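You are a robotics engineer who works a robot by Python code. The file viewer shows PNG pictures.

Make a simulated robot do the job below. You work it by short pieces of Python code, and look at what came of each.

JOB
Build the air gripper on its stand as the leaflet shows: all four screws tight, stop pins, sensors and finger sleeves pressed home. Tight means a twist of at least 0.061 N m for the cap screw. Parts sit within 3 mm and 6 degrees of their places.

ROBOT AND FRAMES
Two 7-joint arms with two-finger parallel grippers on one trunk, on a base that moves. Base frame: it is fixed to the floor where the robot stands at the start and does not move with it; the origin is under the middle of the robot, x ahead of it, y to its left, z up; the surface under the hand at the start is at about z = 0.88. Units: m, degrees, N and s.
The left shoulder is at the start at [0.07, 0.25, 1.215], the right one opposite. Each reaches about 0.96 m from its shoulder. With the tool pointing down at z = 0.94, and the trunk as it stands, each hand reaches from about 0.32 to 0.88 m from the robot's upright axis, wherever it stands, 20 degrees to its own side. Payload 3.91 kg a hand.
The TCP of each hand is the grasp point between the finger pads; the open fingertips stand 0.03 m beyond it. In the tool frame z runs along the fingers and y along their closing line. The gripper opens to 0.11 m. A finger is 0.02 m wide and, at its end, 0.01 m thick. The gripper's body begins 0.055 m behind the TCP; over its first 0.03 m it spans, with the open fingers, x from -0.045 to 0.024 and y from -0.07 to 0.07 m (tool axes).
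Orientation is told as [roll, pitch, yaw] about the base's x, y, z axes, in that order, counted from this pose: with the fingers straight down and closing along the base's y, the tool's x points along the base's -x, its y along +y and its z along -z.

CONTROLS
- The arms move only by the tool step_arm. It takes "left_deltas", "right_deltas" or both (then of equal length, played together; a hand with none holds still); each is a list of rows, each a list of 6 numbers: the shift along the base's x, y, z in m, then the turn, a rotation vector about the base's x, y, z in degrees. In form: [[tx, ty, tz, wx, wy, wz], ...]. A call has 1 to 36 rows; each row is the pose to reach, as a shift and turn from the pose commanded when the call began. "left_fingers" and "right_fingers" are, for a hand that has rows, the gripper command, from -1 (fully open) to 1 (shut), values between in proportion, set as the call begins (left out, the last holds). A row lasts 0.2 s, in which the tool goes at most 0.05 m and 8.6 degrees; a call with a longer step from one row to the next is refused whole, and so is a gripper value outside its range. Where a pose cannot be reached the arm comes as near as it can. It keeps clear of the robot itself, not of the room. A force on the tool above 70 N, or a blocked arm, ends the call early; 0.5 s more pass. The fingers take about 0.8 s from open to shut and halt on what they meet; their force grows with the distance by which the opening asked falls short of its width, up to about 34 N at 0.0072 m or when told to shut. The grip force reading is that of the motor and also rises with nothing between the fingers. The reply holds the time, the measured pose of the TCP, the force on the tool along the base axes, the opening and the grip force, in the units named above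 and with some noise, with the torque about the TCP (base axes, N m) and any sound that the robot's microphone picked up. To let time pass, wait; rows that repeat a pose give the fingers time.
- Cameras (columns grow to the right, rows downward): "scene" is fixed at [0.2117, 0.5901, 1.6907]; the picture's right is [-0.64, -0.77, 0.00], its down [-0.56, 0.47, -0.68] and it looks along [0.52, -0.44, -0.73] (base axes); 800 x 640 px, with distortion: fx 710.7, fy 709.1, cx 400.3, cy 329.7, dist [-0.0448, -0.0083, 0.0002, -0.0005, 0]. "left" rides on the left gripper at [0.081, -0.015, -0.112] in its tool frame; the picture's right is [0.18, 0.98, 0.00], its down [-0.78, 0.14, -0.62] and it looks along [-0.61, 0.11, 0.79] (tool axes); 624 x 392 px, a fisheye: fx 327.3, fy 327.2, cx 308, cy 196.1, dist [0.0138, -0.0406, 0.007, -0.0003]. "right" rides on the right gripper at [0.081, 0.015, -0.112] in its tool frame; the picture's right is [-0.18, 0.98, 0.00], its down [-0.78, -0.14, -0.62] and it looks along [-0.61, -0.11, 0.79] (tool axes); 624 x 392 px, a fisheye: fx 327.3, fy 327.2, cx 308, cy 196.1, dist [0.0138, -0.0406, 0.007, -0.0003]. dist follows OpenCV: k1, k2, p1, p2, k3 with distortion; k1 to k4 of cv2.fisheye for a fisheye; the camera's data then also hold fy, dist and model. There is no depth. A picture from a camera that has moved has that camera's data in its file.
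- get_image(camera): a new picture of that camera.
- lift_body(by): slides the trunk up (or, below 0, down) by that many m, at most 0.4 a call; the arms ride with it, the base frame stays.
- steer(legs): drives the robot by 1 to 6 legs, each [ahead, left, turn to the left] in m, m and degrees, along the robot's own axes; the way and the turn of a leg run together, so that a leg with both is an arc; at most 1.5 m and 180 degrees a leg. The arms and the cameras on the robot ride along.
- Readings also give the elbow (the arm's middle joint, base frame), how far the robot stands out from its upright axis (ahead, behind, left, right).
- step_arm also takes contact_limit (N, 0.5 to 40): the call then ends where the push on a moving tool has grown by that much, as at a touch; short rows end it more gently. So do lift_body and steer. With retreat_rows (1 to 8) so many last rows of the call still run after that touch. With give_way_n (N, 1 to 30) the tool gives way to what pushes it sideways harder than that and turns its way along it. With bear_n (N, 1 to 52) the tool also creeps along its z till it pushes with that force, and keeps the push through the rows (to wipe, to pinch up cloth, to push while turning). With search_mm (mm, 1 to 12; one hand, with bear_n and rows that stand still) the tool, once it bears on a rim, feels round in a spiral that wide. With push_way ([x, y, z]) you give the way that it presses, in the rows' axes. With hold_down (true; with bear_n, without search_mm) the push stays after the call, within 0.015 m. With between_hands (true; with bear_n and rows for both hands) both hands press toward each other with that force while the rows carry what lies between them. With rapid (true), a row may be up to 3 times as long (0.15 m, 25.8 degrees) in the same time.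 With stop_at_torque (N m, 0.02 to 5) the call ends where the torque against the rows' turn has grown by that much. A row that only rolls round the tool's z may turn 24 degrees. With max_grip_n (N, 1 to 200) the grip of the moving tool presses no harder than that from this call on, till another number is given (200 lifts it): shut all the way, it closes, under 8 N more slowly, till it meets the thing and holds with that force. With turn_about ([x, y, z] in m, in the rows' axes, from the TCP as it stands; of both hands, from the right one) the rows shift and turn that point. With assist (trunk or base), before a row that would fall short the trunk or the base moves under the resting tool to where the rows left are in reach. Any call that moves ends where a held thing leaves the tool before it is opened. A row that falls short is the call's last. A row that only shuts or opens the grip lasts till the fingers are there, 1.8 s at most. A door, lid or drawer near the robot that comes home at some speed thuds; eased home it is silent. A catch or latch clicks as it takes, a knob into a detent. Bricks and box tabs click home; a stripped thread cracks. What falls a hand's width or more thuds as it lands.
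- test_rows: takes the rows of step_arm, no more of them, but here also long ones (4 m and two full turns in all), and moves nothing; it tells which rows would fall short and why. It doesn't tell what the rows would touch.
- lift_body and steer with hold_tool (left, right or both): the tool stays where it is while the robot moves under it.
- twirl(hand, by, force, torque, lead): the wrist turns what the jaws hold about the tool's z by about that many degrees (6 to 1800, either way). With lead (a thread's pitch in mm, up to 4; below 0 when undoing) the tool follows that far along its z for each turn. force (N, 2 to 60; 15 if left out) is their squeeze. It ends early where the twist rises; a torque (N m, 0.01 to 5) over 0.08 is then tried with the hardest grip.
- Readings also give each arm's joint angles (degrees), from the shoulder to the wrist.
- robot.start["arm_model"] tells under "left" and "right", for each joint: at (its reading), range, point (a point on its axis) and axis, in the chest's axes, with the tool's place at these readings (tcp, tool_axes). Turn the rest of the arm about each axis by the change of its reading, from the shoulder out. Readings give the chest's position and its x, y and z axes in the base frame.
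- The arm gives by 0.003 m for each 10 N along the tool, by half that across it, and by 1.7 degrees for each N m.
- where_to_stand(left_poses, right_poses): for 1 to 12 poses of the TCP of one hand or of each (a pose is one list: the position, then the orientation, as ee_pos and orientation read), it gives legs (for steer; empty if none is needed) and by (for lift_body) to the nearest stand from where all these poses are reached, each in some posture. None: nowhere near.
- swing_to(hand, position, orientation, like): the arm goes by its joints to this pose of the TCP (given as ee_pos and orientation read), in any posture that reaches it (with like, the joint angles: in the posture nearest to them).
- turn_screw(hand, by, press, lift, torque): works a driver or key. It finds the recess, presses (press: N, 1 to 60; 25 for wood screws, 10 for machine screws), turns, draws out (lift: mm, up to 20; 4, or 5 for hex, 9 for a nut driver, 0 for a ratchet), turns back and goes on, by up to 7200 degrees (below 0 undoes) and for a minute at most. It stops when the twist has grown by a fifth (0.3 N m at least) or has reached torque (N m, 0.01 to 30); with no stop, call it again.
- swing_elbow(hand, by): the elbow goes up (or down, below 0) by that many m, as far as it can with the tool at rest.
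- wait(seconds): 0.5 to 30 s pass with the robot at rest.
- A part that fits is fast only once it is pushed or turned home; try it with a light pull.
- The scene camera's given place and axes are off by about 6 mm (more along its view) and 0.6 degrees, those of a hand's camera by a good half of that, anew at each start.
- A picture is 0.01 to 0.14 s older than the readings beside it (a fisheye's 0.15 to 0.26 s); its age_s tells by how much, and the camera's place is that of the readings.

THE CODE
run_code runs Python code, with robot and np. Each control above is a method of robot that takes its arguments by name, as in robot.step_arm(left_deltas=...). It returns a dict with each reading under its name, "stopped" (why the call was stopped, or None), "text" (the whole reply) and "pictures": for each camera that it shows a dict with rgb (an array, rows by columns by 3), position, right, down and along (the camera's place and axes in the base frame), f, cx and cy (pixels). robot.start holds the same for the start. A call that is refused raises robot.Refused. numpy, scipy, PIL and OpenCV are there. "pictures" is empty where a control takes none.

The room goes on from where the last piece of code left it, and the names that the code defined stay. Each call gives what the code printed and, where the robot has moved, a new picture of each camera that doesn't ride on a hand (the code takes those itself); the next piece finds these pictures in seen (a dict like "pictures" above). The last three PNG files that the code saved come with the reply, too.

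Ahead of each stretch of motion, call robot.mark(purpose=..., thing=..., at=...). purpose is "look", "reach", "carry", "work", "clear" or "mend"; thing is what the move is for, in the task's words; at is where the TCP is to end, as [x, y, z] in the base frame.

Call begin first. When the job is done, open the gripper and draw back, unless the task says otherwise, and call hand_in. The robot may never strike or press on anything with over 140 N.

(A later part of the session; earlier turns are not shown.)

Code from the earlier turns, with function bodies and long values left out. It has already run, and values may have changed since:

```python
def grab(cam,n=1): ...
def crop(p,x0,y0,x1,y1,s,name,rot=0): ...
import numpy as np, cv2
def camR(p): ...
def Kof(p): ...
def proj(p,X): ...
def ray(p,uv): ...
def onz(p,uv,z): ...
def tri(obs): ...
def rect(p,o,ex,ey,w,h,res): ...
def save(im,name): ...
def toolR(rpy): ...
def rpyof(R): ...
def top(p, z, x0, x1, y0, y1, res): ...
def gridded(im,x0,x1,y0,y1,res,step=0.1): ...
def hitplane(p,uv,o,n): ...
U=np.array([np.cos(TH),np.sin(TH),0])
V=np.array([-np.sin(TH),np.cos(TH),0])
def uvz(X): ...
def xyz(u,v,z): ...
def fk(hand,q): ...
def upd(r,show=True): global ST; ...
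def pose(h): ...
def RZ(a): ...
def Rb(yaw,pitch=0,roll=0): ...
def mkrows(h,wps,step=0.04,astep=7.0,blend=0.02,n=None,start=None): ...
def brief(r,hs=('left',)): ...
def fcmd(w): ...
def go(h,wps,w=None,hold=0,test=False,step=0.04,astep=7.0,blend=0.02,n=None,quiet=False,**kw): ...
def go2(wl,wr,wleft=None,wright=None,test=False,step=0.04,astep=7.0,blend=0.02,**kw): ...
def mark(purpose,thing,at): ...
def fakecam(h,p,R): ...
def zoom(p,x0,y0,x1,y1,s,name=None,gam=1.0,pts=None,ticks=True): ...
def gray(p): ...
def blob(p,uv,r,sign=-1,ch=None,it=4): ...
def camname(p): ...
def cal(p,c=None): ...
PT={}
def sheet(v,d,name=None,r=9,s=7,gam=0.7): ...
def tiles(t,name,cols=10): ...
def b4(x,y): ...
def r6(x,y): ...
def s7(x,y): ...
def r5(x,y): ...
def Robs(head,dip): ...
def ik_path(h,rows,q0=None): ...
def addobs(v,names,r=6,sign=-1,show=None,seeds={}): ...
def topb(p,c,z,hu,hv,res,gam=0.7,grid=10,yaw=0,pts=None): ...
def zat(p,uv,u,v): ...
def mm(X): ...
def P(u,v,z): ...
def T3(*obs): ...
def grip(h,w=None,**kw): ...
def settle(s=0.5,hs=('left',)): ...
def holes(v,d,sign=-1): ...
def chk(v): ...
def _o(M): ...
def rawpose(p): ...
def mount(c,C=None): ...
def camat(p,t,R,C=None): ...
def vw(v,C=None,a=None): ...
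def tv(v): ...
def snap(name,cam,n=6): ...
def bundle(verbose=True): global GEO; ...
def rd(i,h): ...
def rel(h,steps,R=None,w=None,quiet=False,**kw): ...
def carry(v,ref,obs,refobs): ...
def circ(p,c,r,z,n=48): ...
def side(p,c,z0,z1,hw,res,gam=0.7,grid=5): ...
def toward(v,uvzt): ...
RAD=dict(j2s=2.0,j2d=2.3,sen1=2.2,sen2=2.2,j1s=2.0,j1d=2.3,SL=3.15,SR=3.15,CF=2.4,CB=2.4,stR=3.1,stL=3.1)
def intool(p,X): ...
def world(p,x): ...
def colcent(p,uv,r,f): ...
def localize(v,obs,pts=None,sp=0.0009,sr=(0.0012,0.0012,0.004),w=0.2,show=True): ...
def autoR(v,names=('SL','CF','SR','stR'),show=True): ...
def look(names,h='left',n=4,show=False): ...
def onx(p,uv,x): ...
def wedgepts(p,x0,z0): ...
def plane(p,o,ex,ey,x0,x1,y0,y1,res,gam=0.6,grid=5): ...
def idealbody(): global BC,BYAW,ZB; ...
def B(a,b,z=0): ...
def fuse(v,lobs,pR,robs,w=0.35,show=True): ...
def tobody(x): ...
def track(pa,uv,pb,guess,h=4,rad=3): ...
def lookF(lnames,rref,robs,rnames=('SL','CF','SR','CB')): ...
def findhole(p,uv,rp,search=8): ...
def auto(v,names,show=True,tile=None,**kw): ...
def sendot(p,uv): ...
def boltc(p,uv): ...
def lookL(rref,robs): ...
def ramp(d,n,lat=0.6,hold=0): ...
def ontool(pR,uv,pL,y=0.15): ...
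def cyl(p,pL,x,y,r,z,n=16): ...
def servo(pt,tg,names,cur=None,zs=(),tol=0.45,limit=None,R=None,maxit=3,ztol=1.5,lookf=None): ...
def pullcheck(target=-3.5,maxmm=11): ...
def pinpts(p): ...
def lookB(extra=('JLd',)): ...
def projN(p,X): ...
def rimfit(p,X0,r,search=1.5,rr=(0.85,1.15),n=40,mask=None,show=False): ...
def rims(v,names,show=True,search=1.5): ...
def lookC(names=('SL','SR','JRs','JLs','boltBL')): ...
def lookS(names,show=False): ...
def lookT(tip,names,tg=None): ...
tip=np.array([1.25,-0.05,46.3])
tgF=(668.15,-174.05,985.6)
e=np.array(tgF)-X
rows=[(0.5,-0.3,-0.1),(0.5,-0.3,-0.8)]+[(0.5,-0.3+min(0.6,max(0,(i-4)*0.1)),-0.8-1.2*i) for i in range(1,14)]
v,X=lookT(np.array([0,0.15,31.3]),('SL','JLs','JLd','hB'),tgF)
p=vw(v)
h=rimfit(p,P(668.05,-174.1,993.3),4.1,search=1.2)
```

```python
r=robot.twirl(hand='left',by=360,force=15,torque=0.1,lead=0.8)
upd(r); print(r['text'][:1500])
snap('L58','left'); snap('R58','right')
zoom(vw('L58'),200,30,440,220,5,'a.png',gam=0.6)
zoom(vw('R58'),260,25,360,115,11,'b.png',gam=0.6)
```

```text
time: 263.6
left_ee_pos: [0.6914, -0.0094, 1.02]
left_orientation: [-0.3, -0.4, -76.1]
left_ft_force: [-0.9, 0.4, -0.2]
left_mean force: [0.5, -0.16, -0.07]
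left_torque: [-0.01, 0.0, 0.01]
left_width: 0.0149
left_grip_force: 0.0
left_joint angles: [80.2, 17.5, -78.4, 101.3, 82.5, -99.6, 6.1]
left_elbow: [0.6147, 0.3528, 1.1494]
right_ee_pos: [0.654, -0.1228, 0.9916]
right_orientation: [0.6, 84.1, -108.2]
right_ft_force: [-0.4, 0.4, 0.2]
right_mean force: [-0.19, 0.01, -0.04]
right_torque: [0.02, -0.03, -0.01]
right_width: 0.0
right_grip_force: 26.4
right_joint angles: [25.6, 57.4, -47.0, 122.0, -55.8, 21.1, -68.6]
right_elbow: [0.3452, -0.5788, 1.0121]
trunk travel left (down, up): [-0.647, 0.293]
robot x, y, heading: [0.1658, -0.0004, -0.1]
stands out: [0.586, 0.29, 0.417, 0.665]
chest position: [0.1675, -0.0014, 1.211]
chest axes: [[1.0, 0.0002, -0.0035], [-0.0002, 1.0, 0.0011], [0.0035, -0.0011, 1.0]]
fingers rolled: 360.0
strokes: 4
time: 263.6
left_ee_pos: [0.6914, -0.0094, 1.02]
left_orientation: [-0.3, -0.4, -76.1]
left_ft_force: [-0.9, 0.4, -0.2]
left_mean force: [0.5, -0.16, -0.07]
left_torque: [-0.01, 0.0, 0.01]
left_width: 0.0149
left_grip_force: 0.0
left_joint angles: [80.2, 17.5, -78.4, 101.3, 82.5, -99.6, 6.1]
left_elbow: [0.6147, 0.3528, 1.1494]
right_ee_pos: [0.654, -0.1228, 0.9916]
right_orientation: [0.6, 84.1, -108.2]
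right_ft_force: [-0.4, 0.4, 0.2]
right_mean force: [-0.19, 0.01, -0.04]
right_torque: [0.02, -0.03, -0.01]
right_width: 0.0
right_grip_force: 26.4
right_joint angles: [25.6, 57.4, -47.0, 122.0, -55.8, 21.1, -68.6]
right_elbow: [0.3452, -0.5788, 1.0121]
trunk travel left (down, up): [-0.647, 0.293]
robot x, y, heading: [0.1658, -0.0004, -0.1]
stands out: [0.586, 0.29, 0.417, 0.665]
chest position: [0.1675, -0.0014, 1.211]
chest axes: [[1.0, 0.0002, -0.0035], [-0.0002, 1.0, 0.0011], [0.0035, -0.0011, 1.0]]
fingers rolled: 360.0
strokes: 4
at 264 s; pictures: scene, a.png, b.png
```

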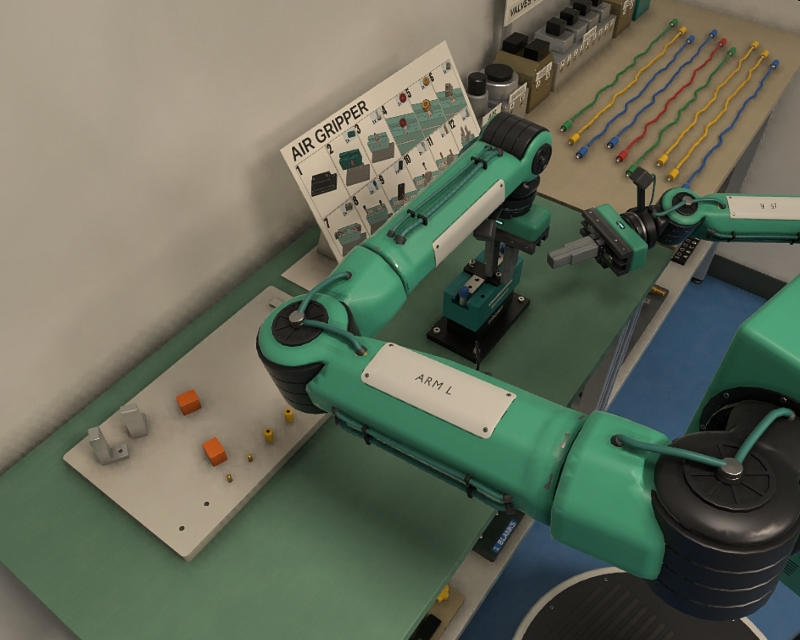

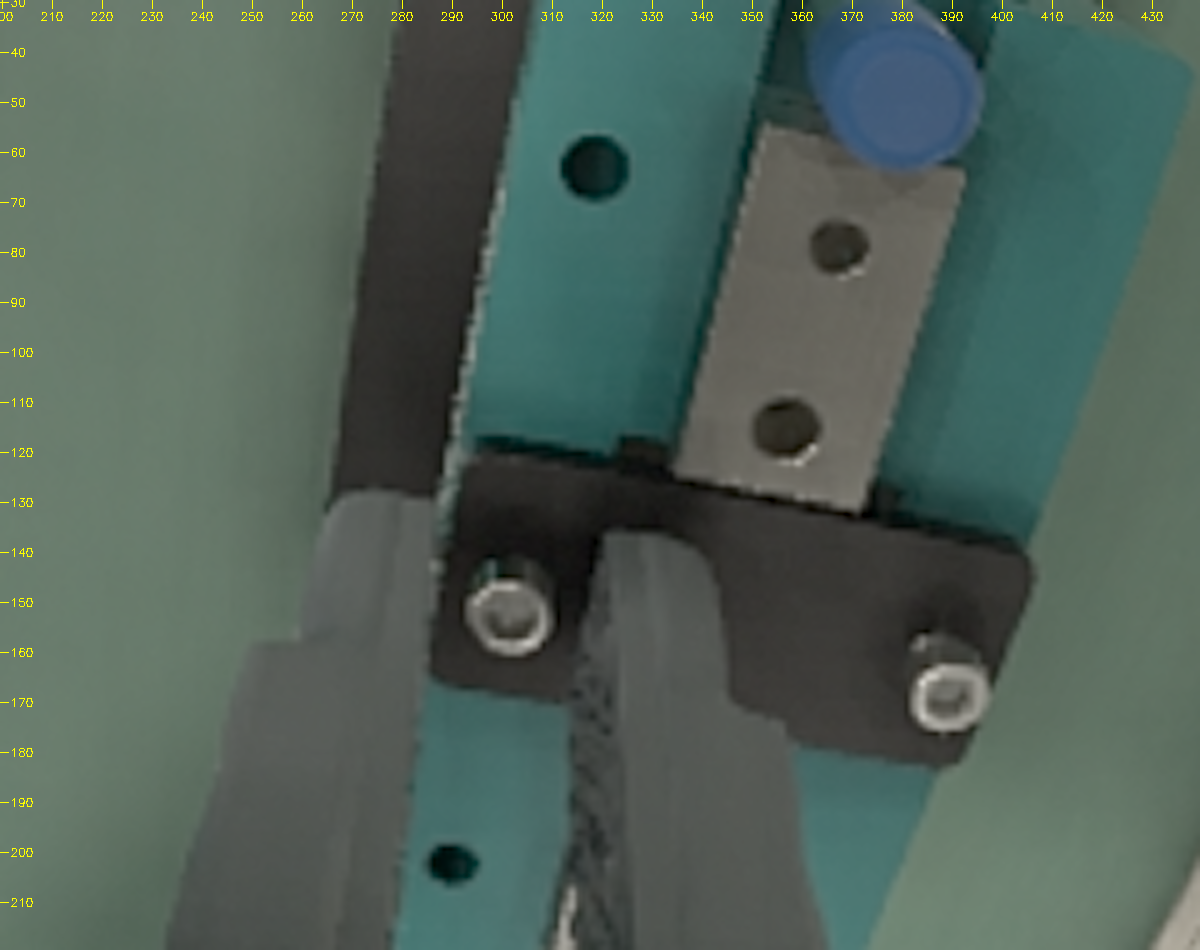

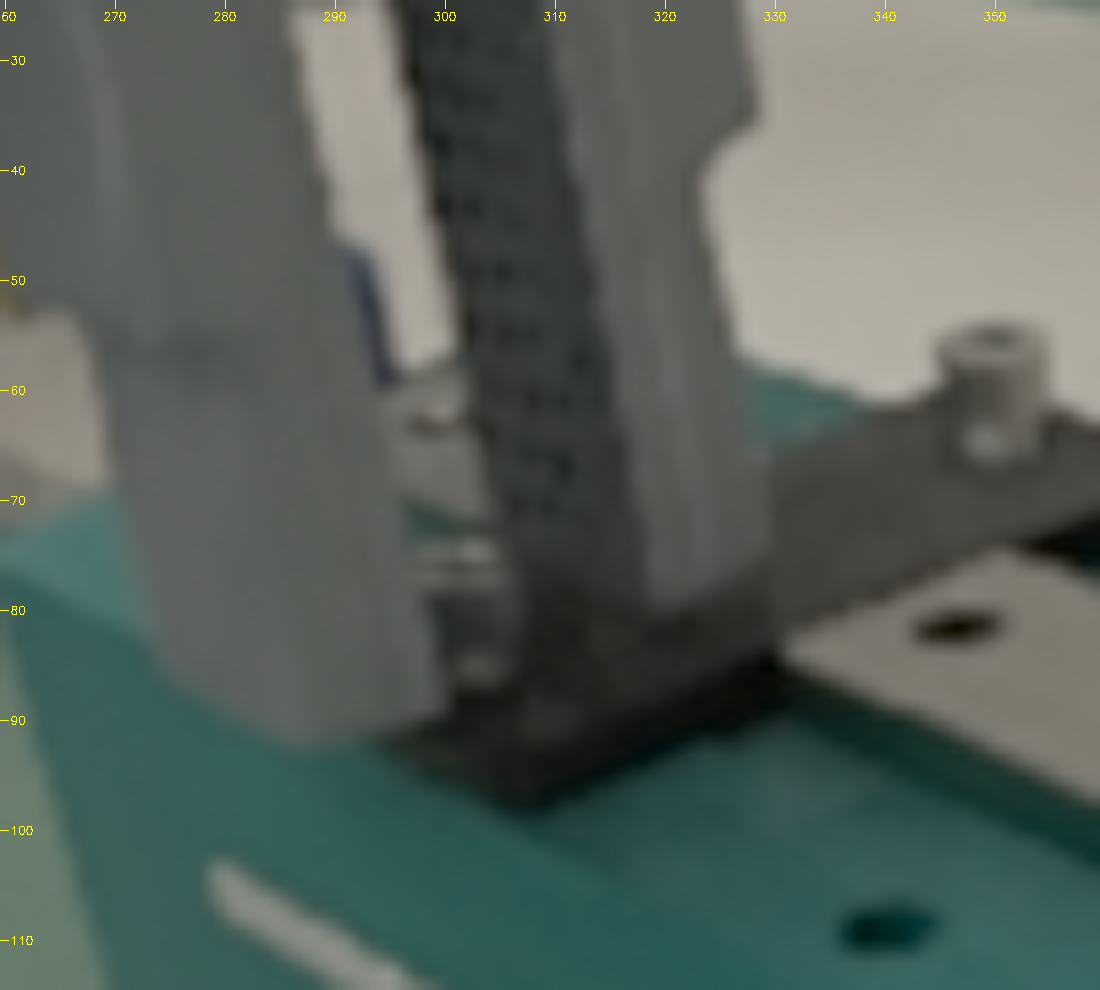

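```python
o=rims('L58',('SL','SR','JLs','JLd'))
p=vw('L58'); autoR('R58',('SR',)); pR=vw('R58')
for k,c,uvr in(('F',(668.05,-174.1,992.6),(301.3,75.9)),('B',(713.1,-174,993.3),(349.7,55.9))):
    h=rimfit(p,P(*c),4.1,search=1.2); print(k,h,T3(('L58',h[0]),('R58',uvr)))
for z in(993.3,992.5,990.7): print(z,proj(pR,P(668.05,-174.1,z)),proj(p,P(668.05,-174.1,z)))
print(intool(p,P(668.05,-174.1,992.5)))
zoom(pR,288,66,318,96,30,'b.png',gam=0.55,pts=list(circ(pR,(668.05,-174.1),4.25,993.3,n=24)))
```

```text
L58 adj [-0.4  0.4  0.6] [-0.02  0.01 -0.02] res {'SL': [0.03, 0.36], 'SR': [-0.17, 0.07], 'JLs': [-0.02, -0.26], 'JLd': [0.12, -0.1]} tcp [ 667.6 -173.8 1020.2] rpy [ -0.28  -0.48 -89.88]
R58 adj [-0.2 -0.4 -0.8] [-0.  0. -0.] res {'SR': [0.01, 0.03]} tcp [ 606.4 -275.   990.9] rpy [   0.48   84.05 -122.36]
F (array([301.443 , 152.9406]), array([ 667.9721, -174.2357,  992.6   ]), np.float64(4.151555220824978)) (array([ 668. , -174.2,  992.7]), [[0.2, 0.1], [-0.1, 0.1]])
B (array([389.441 , 168.9818]), array([ 713.1365, -174.3159,  993.3   ]), np.float64(4.1031489009714655)) (array([ 713.1, -174.4,  993.2]), [[-0.1, -0.1], [0.1, -0.1]])
993.3 [300.9779  75.232 ] [301.7151 153.4983]
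992.5 [301.1896  76.2322] [301.7562 152.6411]
990.7 [301.6634  78.4733] [301.8477 150.739 ]
[-0.1   0.56 27.65]
at 264 s; pictures: b.png
```

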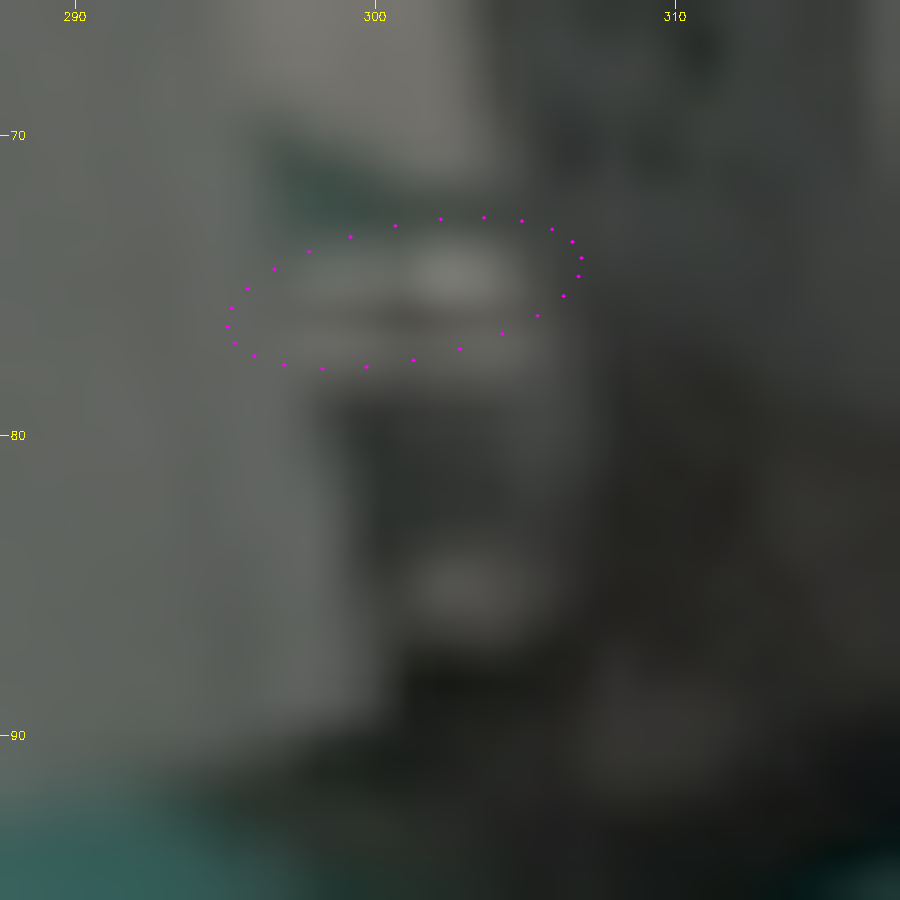

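```python
def tw(by,torque=0.1,force=15,lead=0.8):
    r=robot.twirl(hand='left',by=by,force=force,torque=torque,lead=lead)
    upd(r,show=False); brief(r)
    for k in r:
        if k not in('pictures','text') and not k.startswith(('left_','right_','chest','trunk','robot','stands')): print('  ',k,':',r[k])
    return r
r=tw(1260)
snap('L59','left'); snap('R59','right')
zoom(vw('L59'),200,30,440,220,5,'a.png',gam=0.6)
zoom(vw('R59'),260,25,360,115,11,'b.png',gam=0.6)
```

```text
t=326.0 stopped=None
 left: uvz=[ 0.6695 -0.1735  1.019 ] rpy_b=[  0.4  -0.2 118.6] F=[0.2, 0.4, -0.3] mean=[-0.09, -0.02, -0.34] T=[-0.02, -0.01, 0.0] w=0.0142 g=0.1 q=[76.1, 16.4, -73.4, 101.0, 79.3, -104.4, -146.3]
  >> fingers rolled: 1230.0
  >> strokes: 8
   stopped : None
   time : 326.0
   fingers rolled : 1230.0
   strokes : 8
at 326 s; pictures: scene, a.png, b.png
```

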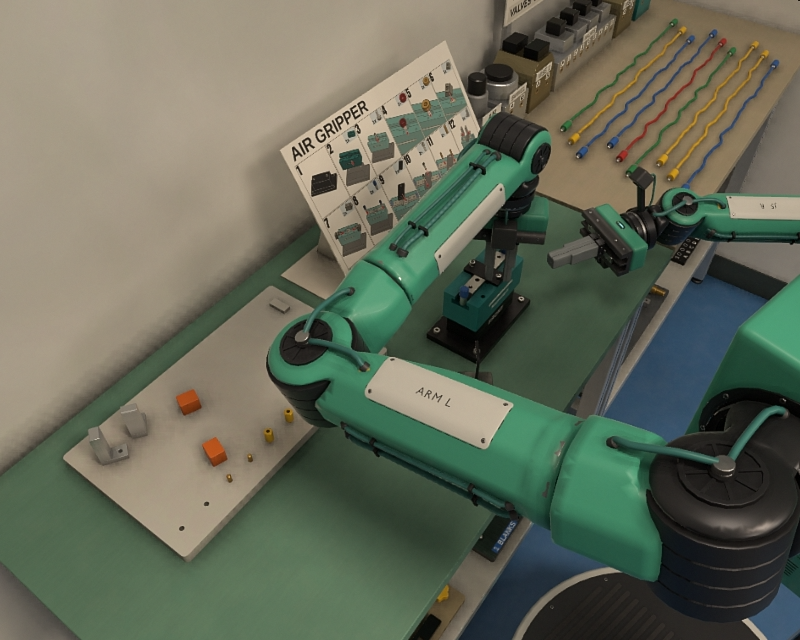

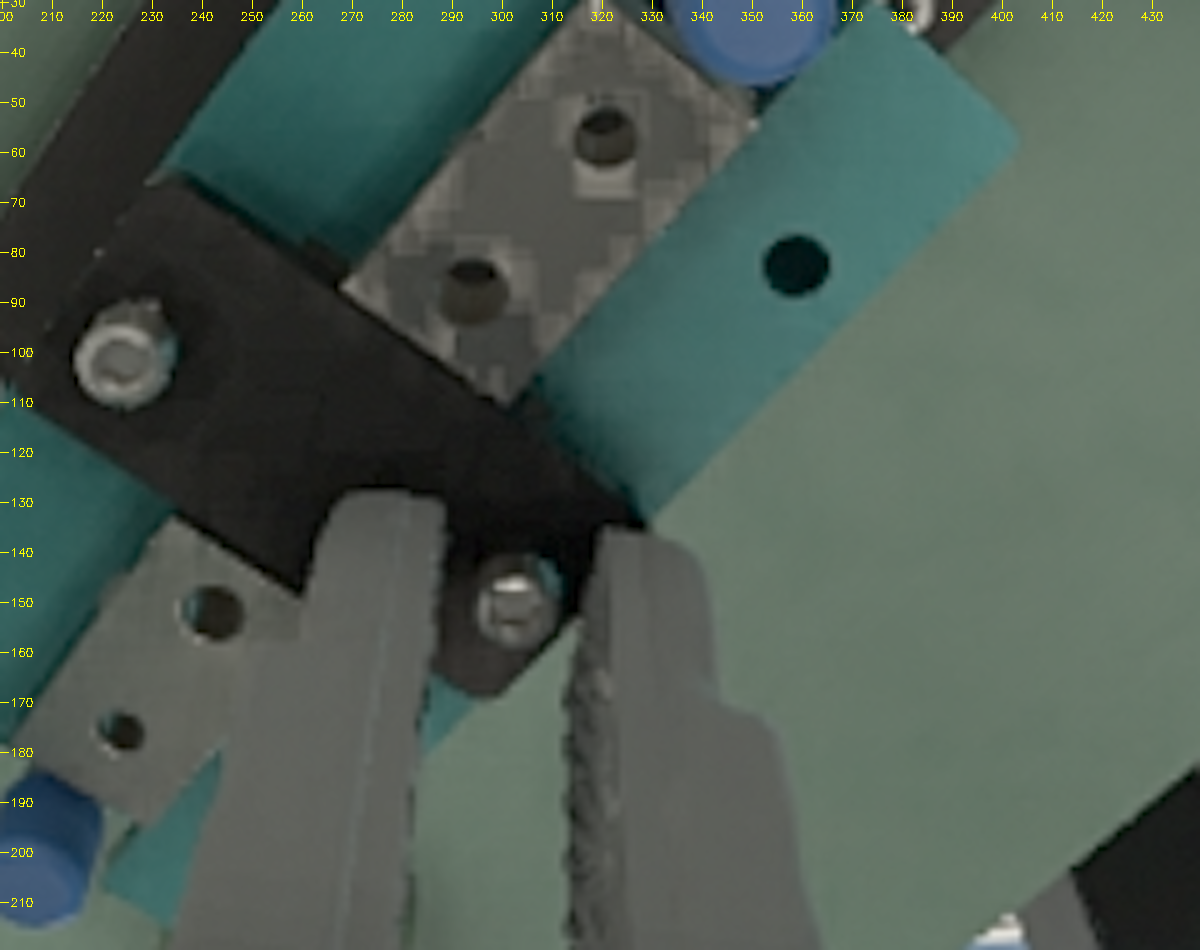

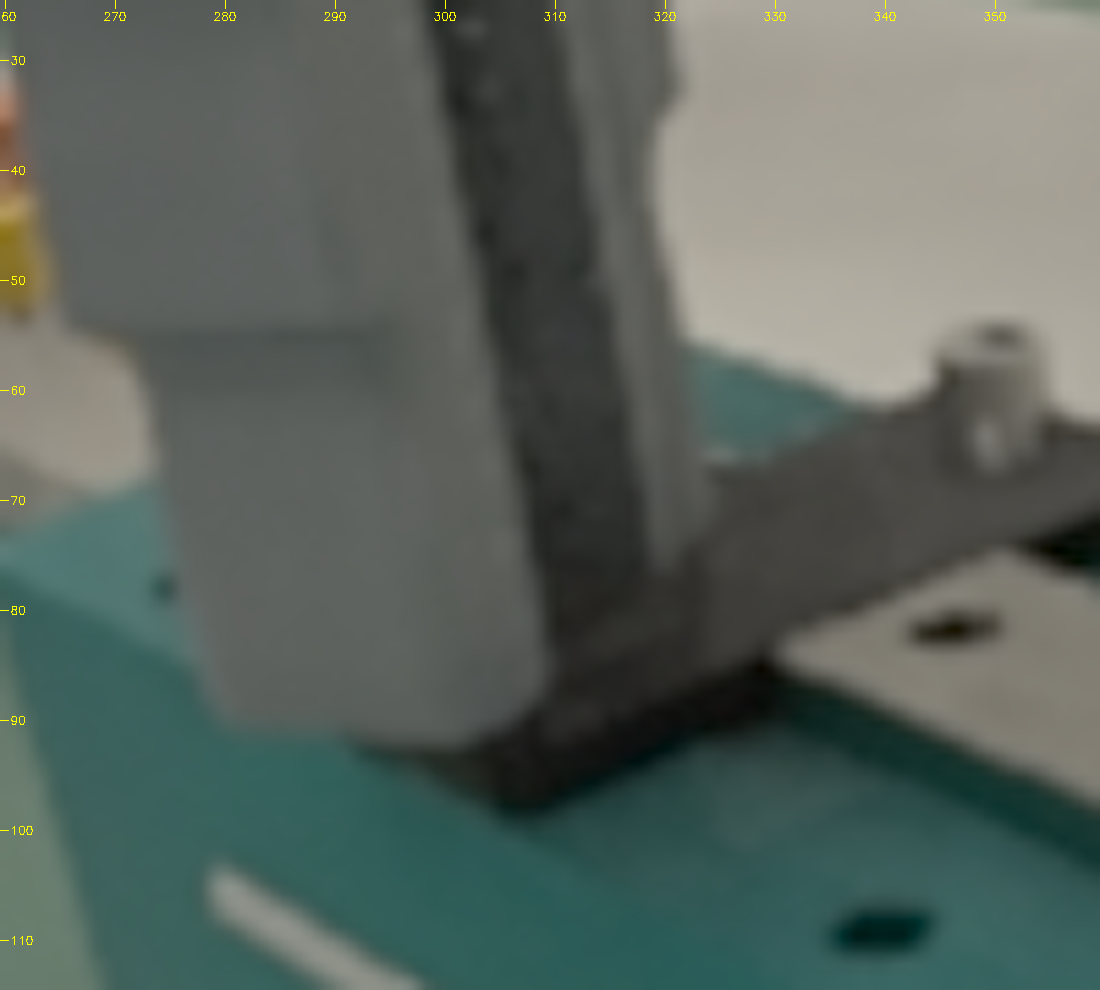

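```python
print([l for l in r['text'].split('\n') if not l.startswith(('left_','right_','chest','trunk','robot','stands'))])
o=rims('L59',('SR','JRs','JRd','JLs','JLd','hB'))
p=vw('L59')
for z in(993,992,991,990.5,990): print(z,rimfit(p,P(668.05,-174.1,z),4.1,search=1.5)[1])
print(intool(p,P(668.05,-174.1,991)))
zoom(p,283,130,323,170,22,'a.png',gam=0.5,pts=list(circ(p,(668.05,-174.1),4.25,990.7,n=24)))
```

```text
['time: 326.0', 'fingers rolled: 1230.0', 'strokes: 8']
L59 adj [ 1.  -0.   1.8] [ 0.01 -0.   -0.05] res {'SR': [0.06, 0.12], 'JRs': [0.09, -0.17], 'JRd': [-0.42, -0.14], 'JLs': [-0.13, -0.0], 'JLd': [0.02, 0.13], 'hB': [0.26, 0.08]} tcp [ 669.7 -174.  1020.1] rpy [  0.62  -0.17 118.62]
993 [ 668.9642 -175.1451  993.    ]
992 [ 668.5877 -174.6627  992.    ]
991 [ 668.2191 -174.1888  991.    ]
990.5 [ 668.0354 -173.9559  990.5   ]
990 [ 667.8488 -173.7145  990.    ]
[-0.65  1.18 29.13]
at 326 s; pictures: a.png
```

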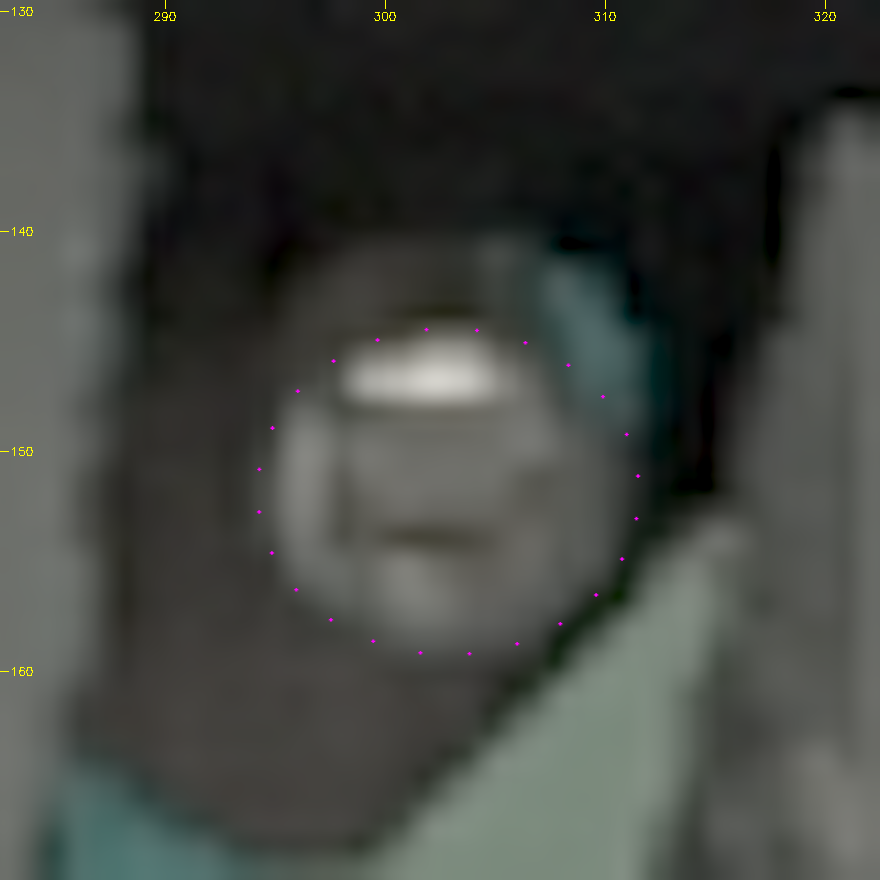

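```python
rows=[[0,0,0,0,0,151.4*i/7] for i in range(1,8)]
d=(-1.0*U+0*V)*1e-3
rows+=[[d[0],d[1],-0.0020,0,0,151.4]]*4
r=robot.step_arm(left_deltas=rows); upd(r,show=False); brief(r)
v,X=lookT(np.array([0,0.15,31.3]),('SL','SR','JLs','JLd','hB'),tgF)
snap('R60','right'); p=vw(v)
zoom(p,283,130,323,170,22,'a.png',gam=0.5,pts=list(circ(p,(668.05,-174.1),4.25,990.7,n=24)))
pR=vw('R60');autoR('R60',('SR',));pR=vw('R60')
zoom(pR,288,66,318,96,30,'b.png',gam=0.55,pts=list(circ(pR,(668.05,-174.1),4.25,990.7,n=24)))
```

```text
t=328.3 stopped=None
 left: uvz=[ 0.6668 -0.1738  1.0177] rpy_b=[  0.7   0.1 -89.9] F=[0.3, -0.8, 0.6] mean=[0.46, -0.13, 1.02] T=[0.01, -0.02, -0.01] w=0.0142 g=0.1 q=[78.8, 17.0, -77.3, 101.5, 80.3, -101.2, 6.1]
  >> left joints allow a turn about the tool's z of: [170.0, -170.0]
L219 adj [0.6 0.1 0.3] [-0.01  0.03  0.05] res {'SL': [-0.3, 0.48], 'SR': [-0.24, 0.09], 'JLs': [0.35, -0.2], 'JLd': [0.36, 0.12], 'hB': [-0.11, -0.59]} tcp [ 667.8 -173.4 1017.5] rpy [  0.73   0.16 -89.84]
tip [ 668.3 -173.3  986.2] to go [-0.15 -0.75 -0.6 ]
R60 adj [ 0.1 -0.5 -0.7] [-0.    0.   -0.01] res {'SR': [0.01, 0.02]} tcp [ 606.7 -275.1  991. ] rpy [   0.49   84.06 -122.35]
at 328 s; pictures: scene, a.png, b.png
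```

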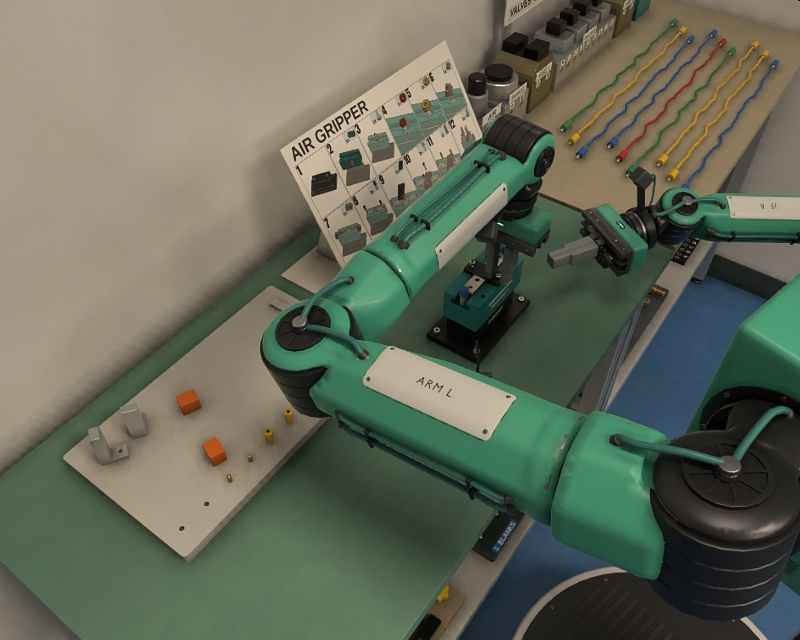

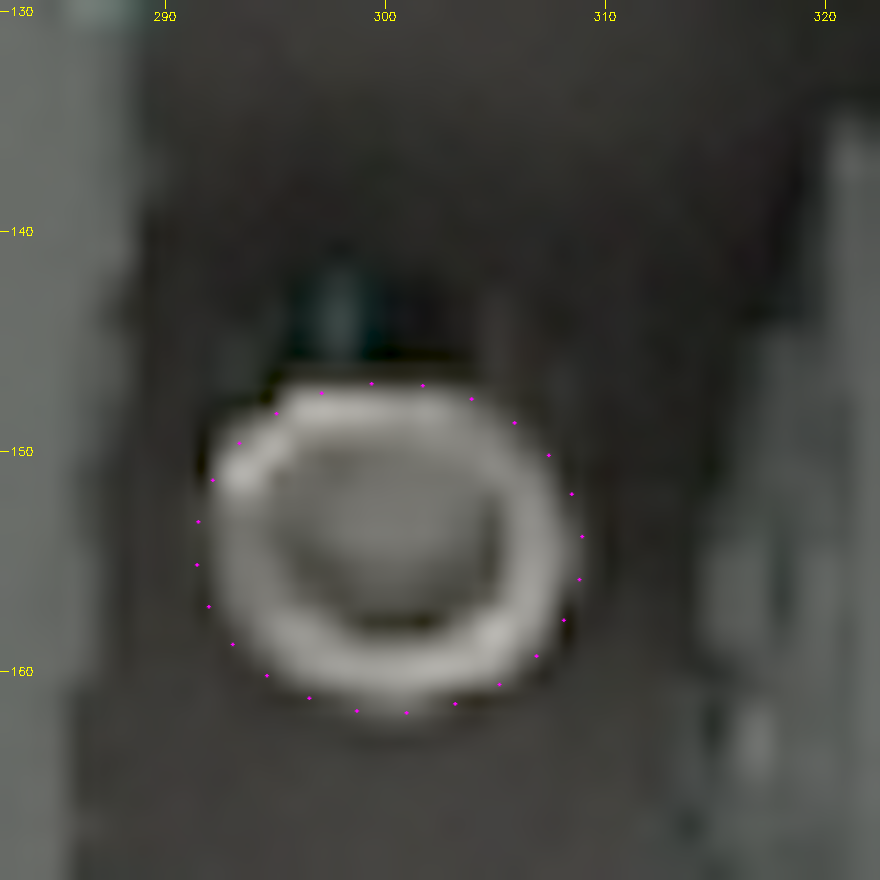

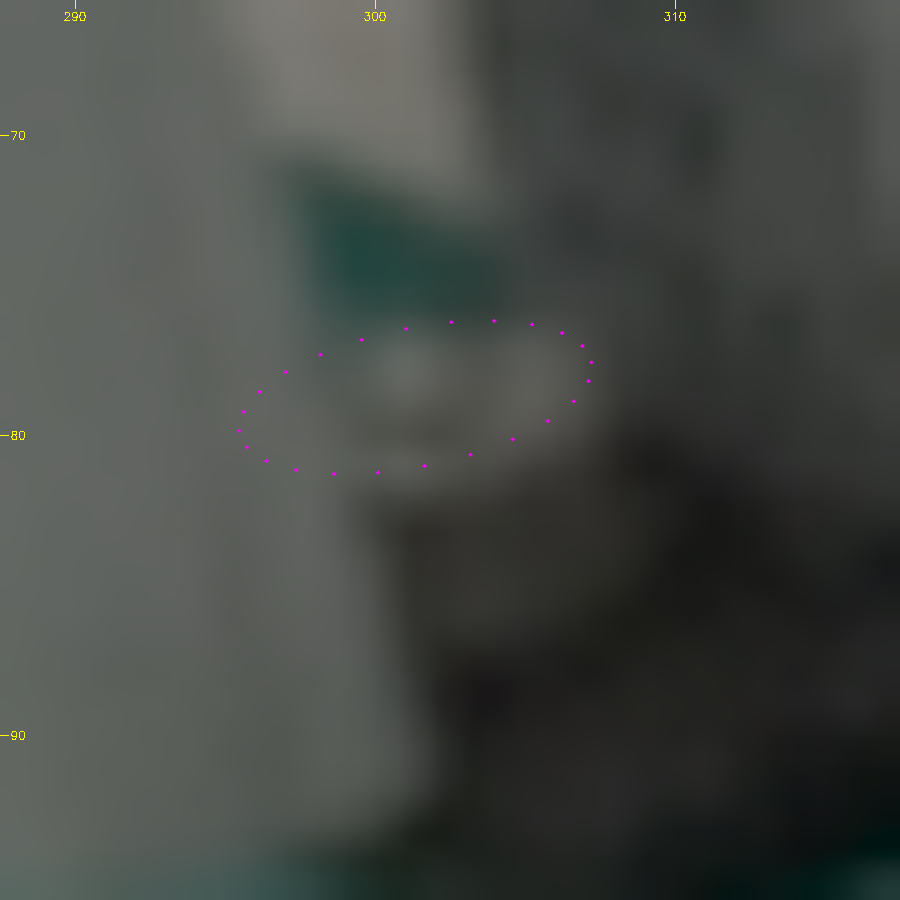

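```python
x=robot.get_image(camera='right'); print([k for k in x.keys()])
def tq(n=8):
    T=[];F=[]
    for i in range(n):
        x=robot.get_image(camera='right')
        if 'left_torque' not in x: x=robot.wait(seconds=0.5)
        T.append(x['left_torque']);F.append(x['left_ft_force'])
    T=np.array(T); print('torque',T.mean(0).round(3),'sd',T.std(0).round(3),'F',np.mean(F,0).round(2)); return T.mean(0)
r=rel('left',[(0,-0.5,0.6)]*2,quiet=True)
r=grip('left')
T0=tq()
rows=[[0,0,0,0,0,-3.0*i] for i in range(1,11)]
r=robot.step_arm(left_deltas=rows,stop_at_torque=0.1); upd(r,show=False); brief(r)
T1=tq()
```

```text
['stopped', 'text', 'taken', 'pictures']
t=329.4 stopped=None
 left: uvz=[ 0.6668 -0.174   1.0178] rpy_b=[  0.6   0.2 -89.9] F=[0.7, -1.7, -0.9] mean=[0.11, -0.07, 0.17] T=[0.02, -0.02, 0.01] w=0.0067 g=34.1 q=[78.8, 16.9, -77.3, 101.5, 80.4, -101.3, 6.1]
  >> left joints allow a turn about the tool's z of: [170.0, -170.0]
torque [-0.037 -0.012  0.008] sd [0.018 0.033 0.021] F [-0.16 -0.81 -0.01]
t=335.7 stopped=stopped in row 6 (left hand): the torque grew by the amount asked; the commanded pose is now the measured one
 left: uvz=[ 0.6664 -0.1741  1.0178] rpy_b=[   0.9   -0.2 -105. ] F=[3.4, -0.8, 1.3] mean=None T=[-0.01, -0.03, 0.03] w=0.0072 g=34.3 q=[79.1, 17.3, -77.7, 101.9, 80.5, -100.4, -8.7]
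  >> left joints allow a turn about the tool's z of: [160.0, -180.0]
  >> stopped in row 6 (left hand): the torque grew by the amount asked; the commanded pose is now the measured one
torque [-0.011 -0.022  0.038] sd [0.038 0.041 0.019] F [ 1.84 -0.69  0.26]
at 340 s; pictures: scene
```

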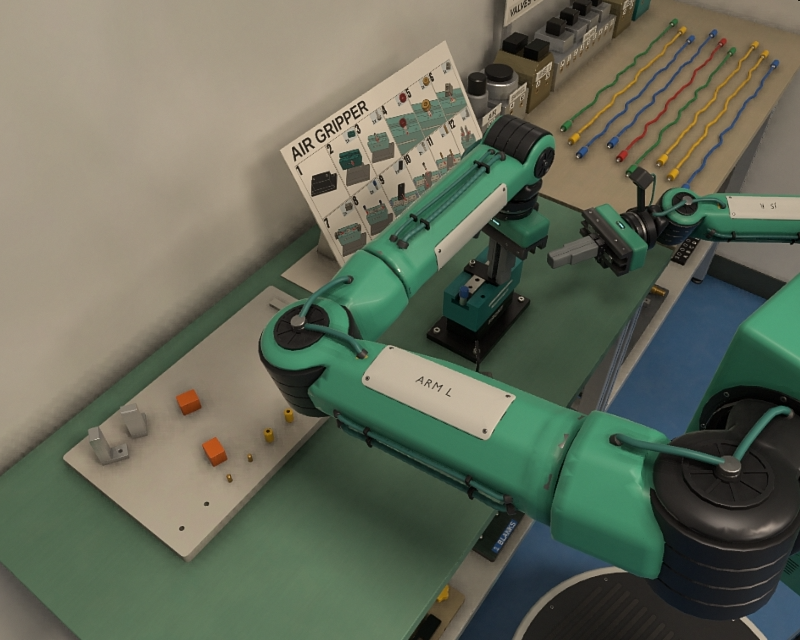

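```python
for k in range(5):
    r=robot.step_arm(left_deltas=[[0,0,0,0,0,-1.5],[0,0,0,0,0,-3.0]]); upd(r,show=False)
    T=[r['left_torque'][2]]+[robot.wait(seconds=0.5)['left_torque'][2] for i in range(3)]
    print(k,r['left_orientation'],r['left_ft_force'],r['left_width'],T,np.mean(T).round(3),r.get('heard'))
    if np.mean(T)>0.09: break
```

```text
0 [0.8, -0.1, -93.9] [0.6, -2.5, 0.8] 0.0072 [0.05, 0.04, 0.04, 0.03] 0.04 None
1 [0.8, -0.1, -96.9] [1.2, -2.2, 0.6] 0.0071 [0.14, 0.06, 0.02, 0.03] 0.062 None
2 [0.7, -0.1, -99.8] [0.9, -0.9, 5.7] 0.0072 [0.1, 0.04, 0.05, 0.01] 0.05 None
3 [1.1, -0.2, -103.0] [2.3, -1.8, 0.4] 0.0073 [0.13, 0.08, 0.07, 0.06] 0.085 None
4 [0.7, -0.1, -106.2] [0.8, -1.3, 0.1] 0.0073 [0.04, 0.04, -0.02, -0.03] 0.008 None
at 350 s; pictures: scene
```

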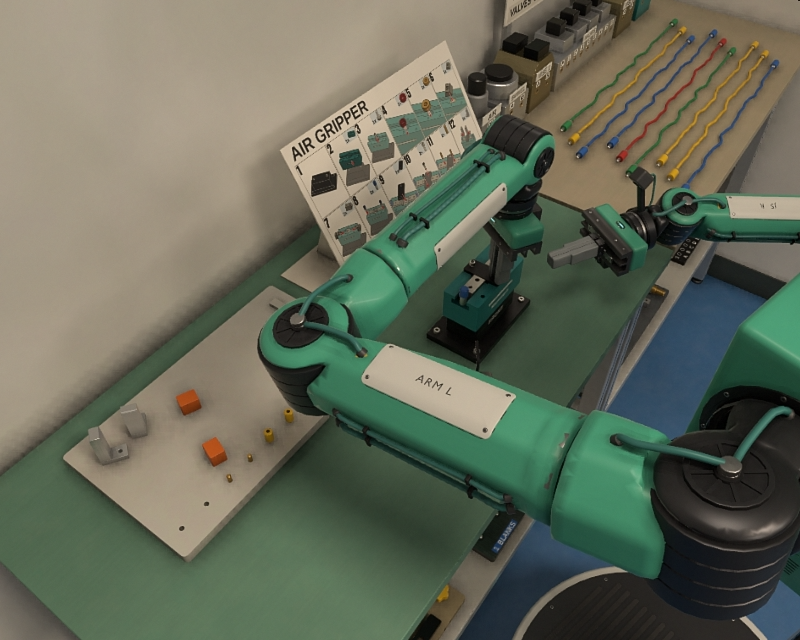

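```python
r=rel('left',[(0.5,0,0.3),(0.5,0,1.0),(0.5,0,1.0),(0.5,0,1.0)],w=0.016,R=Rb(-116))
v,X=lookT(np.array([0,0.15,31.3]),('SL','JLs','JLd','hB'),tgF)
p=vw(v); zoom(p,283,130,323,170,22,'a.png',gam=0.5,pts=list(circ(p,(668.05,-174.1),4.25,990.4,n=24)))
```

```text
t=351.2 stopped=None
 left: uvz=[ 0.669  -0.1748  1.0181] rpy_b=[   0.    -0.2 -116.5] F=[0.4, -0.3, -0.4] mean=[0.16, 0.09, 0.04] T=[-0.01, 0.04, 0.04] w=0.0158 g=0.0 q=[79.4, 17.2, -77.8, 101.3, 81.5, -100.4, -20.4]
  >> left joints allow a turn about the tool's z of: [150.0, -190.0]
L220 adj [0.1 0.4 0.2] [0.01 0.02 0.2 ] res {'SL': [-0.36, 0.46], 'JLs': [0.21, -0.31], 'JLd': [0.39, -0.03], 'hB': [-0.24, -0.03]} tcp [ 668.3 -174.2 1018.1] rpy [  -0.04   -0.24 -116.11]
tip [ 668.3 -174.4  986.8] to go [-0.15  0.35 -1.2 ]
at 351 s; pictures: scene, a.png
```

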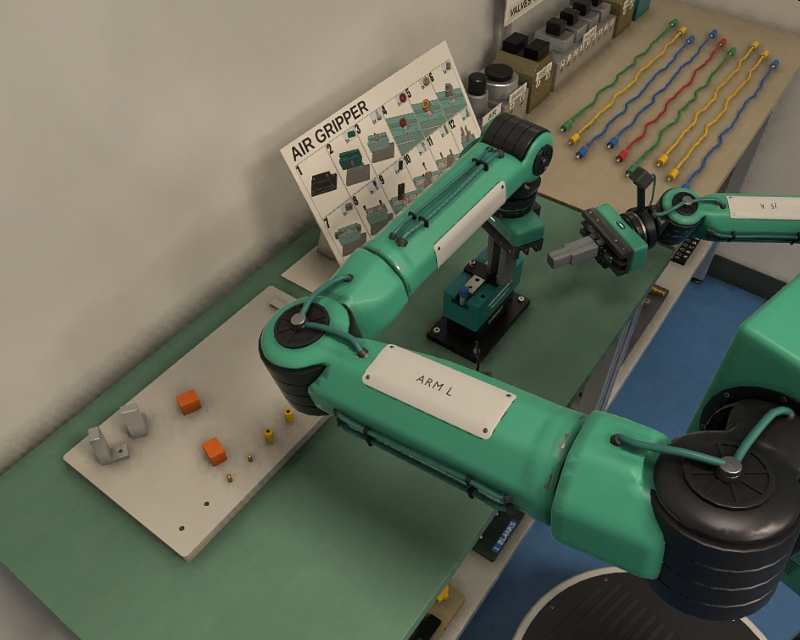

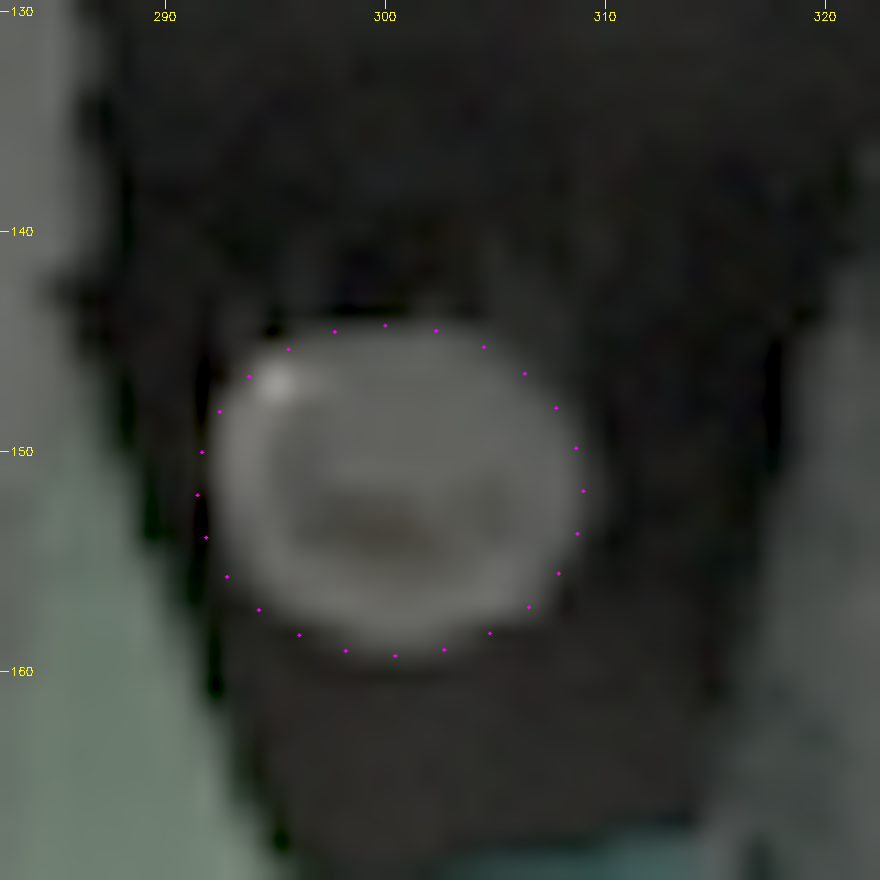

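```python
r=tw(120,torque=0.1,force=30)
print([l for l in r['text'].split('\n') if not l.startswith(('left_','right_','chest','trunk','robot','stands'))])
```

```text
t=364.6 stopped=the twist at the wrist rose to the torque asked for
 left: uvz=[ 0.668  -0.1759  1.0191] rpy_b=[  -0.4    0.2 -158.4] F=[-0.2, -0.2, 0.0] mean=[-0.38, 0.41, 0.01] T=[0.04, 0.01, -0.01] w=0.0141 g=0.0 q=[80.0, 16.9, -78.4, 101.0, 82.0, -100.5, -62.2]
  >> fingers rolled: 59.0
  >> strokes: 2
  >> stopped: the twist at the wrist rose to the torque asked for
   stopped : the twist at the wrist rose to the torque asked for
   time : 364.6
   fingers rolled : 59.0
   strokes : 2
['time: 364.6', 'fingers rolled: 59.0', 'strokes: 2', 'stopped: the twist at the wrist rose to the torque asked for']
at 365 s; pictures: scene
```

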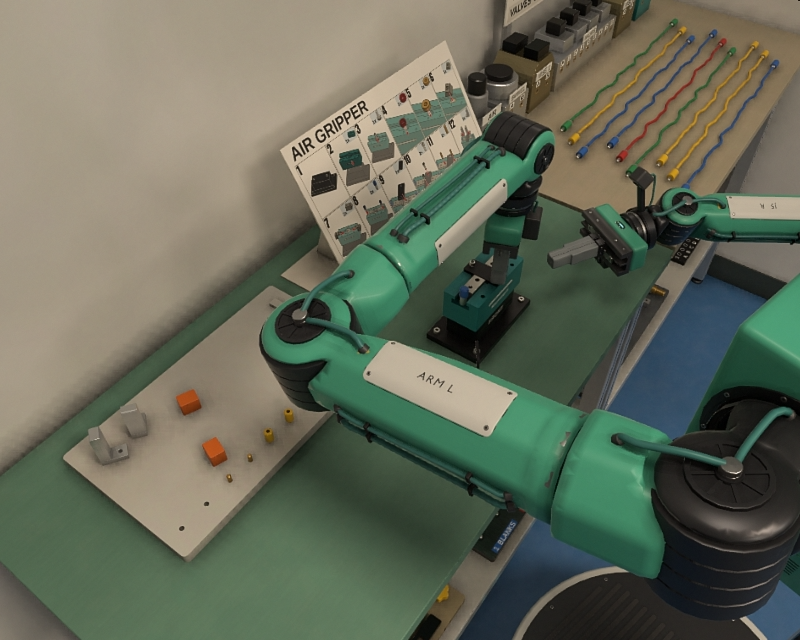

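```python
mark('reach','cap screw',P(713.05,-174.2,1020.6))
c=mm(pose('left')[0])
r=go('left',[(P(c[0],c[1],1031),None),(P(713.05,-174.2,1033),Rb(-90)),(P(713.05,-174.2,1028),Rb(-90))],w=0.018,hold=3,blend=0.004)
PT['hF']=P(668.05,-174.1,990.4); RAD['hF']=4.1
v,X=lookT(np.array([0,0.15,31.3]),('SL','SR','JLs','JLd','hF'),(713.05,-174.2,989.3))
p=vw(v); print(rimfit(p,PT['hB'],4.1))
zoom(p,200,30,400,220,6,'a.png',gam=0.6)
snap('R61','right'); zoom(vw('R61'),280,40,380,110,12,'b.png',gam=0.6)
```

```text
t=367.7 stopped=None
 left: uvz=[ 0.7125 -0.1734  1.0272] rpy_b=[  0.3   0.  -89.9] F=[0.2, 0.0, -0.5] mean=[-0.18, 0.15, 0.02] T=[-0.03, 0.01, -0.01] w=0.0184 g=0.0 q=[81.6, 17.5, -78.4, 94.7, 82.2, -99.5, -0.4]
  >> left joints allow a turn about the tool's z of: [170.0, -170.0]
L221 adj [-0.1  0.6  0.5] [ 0.01  0.03 -0.03] res {'SL': [-0.49, 0.3], 'SR': [-0.22, -0.15], 'JLs': [0.2, -0.09], 'JLd': [0.3, -0.2], 'hF': [0.04, 0.16]} tcp [ 712.1 -172.8 1027.7] rpy [  0.19  -0.04 -89.89]
tip [ 712.4 -172.9  996.4] to go [ 0.65 -1.3  -7.1 ]
(array([302.0045, 148.1736]), array([ 713.1148, -174.3337,  993.3   ]), np.float64(4.078198833840592))
at 368 s; pictures: scene, a.png, b.png
```

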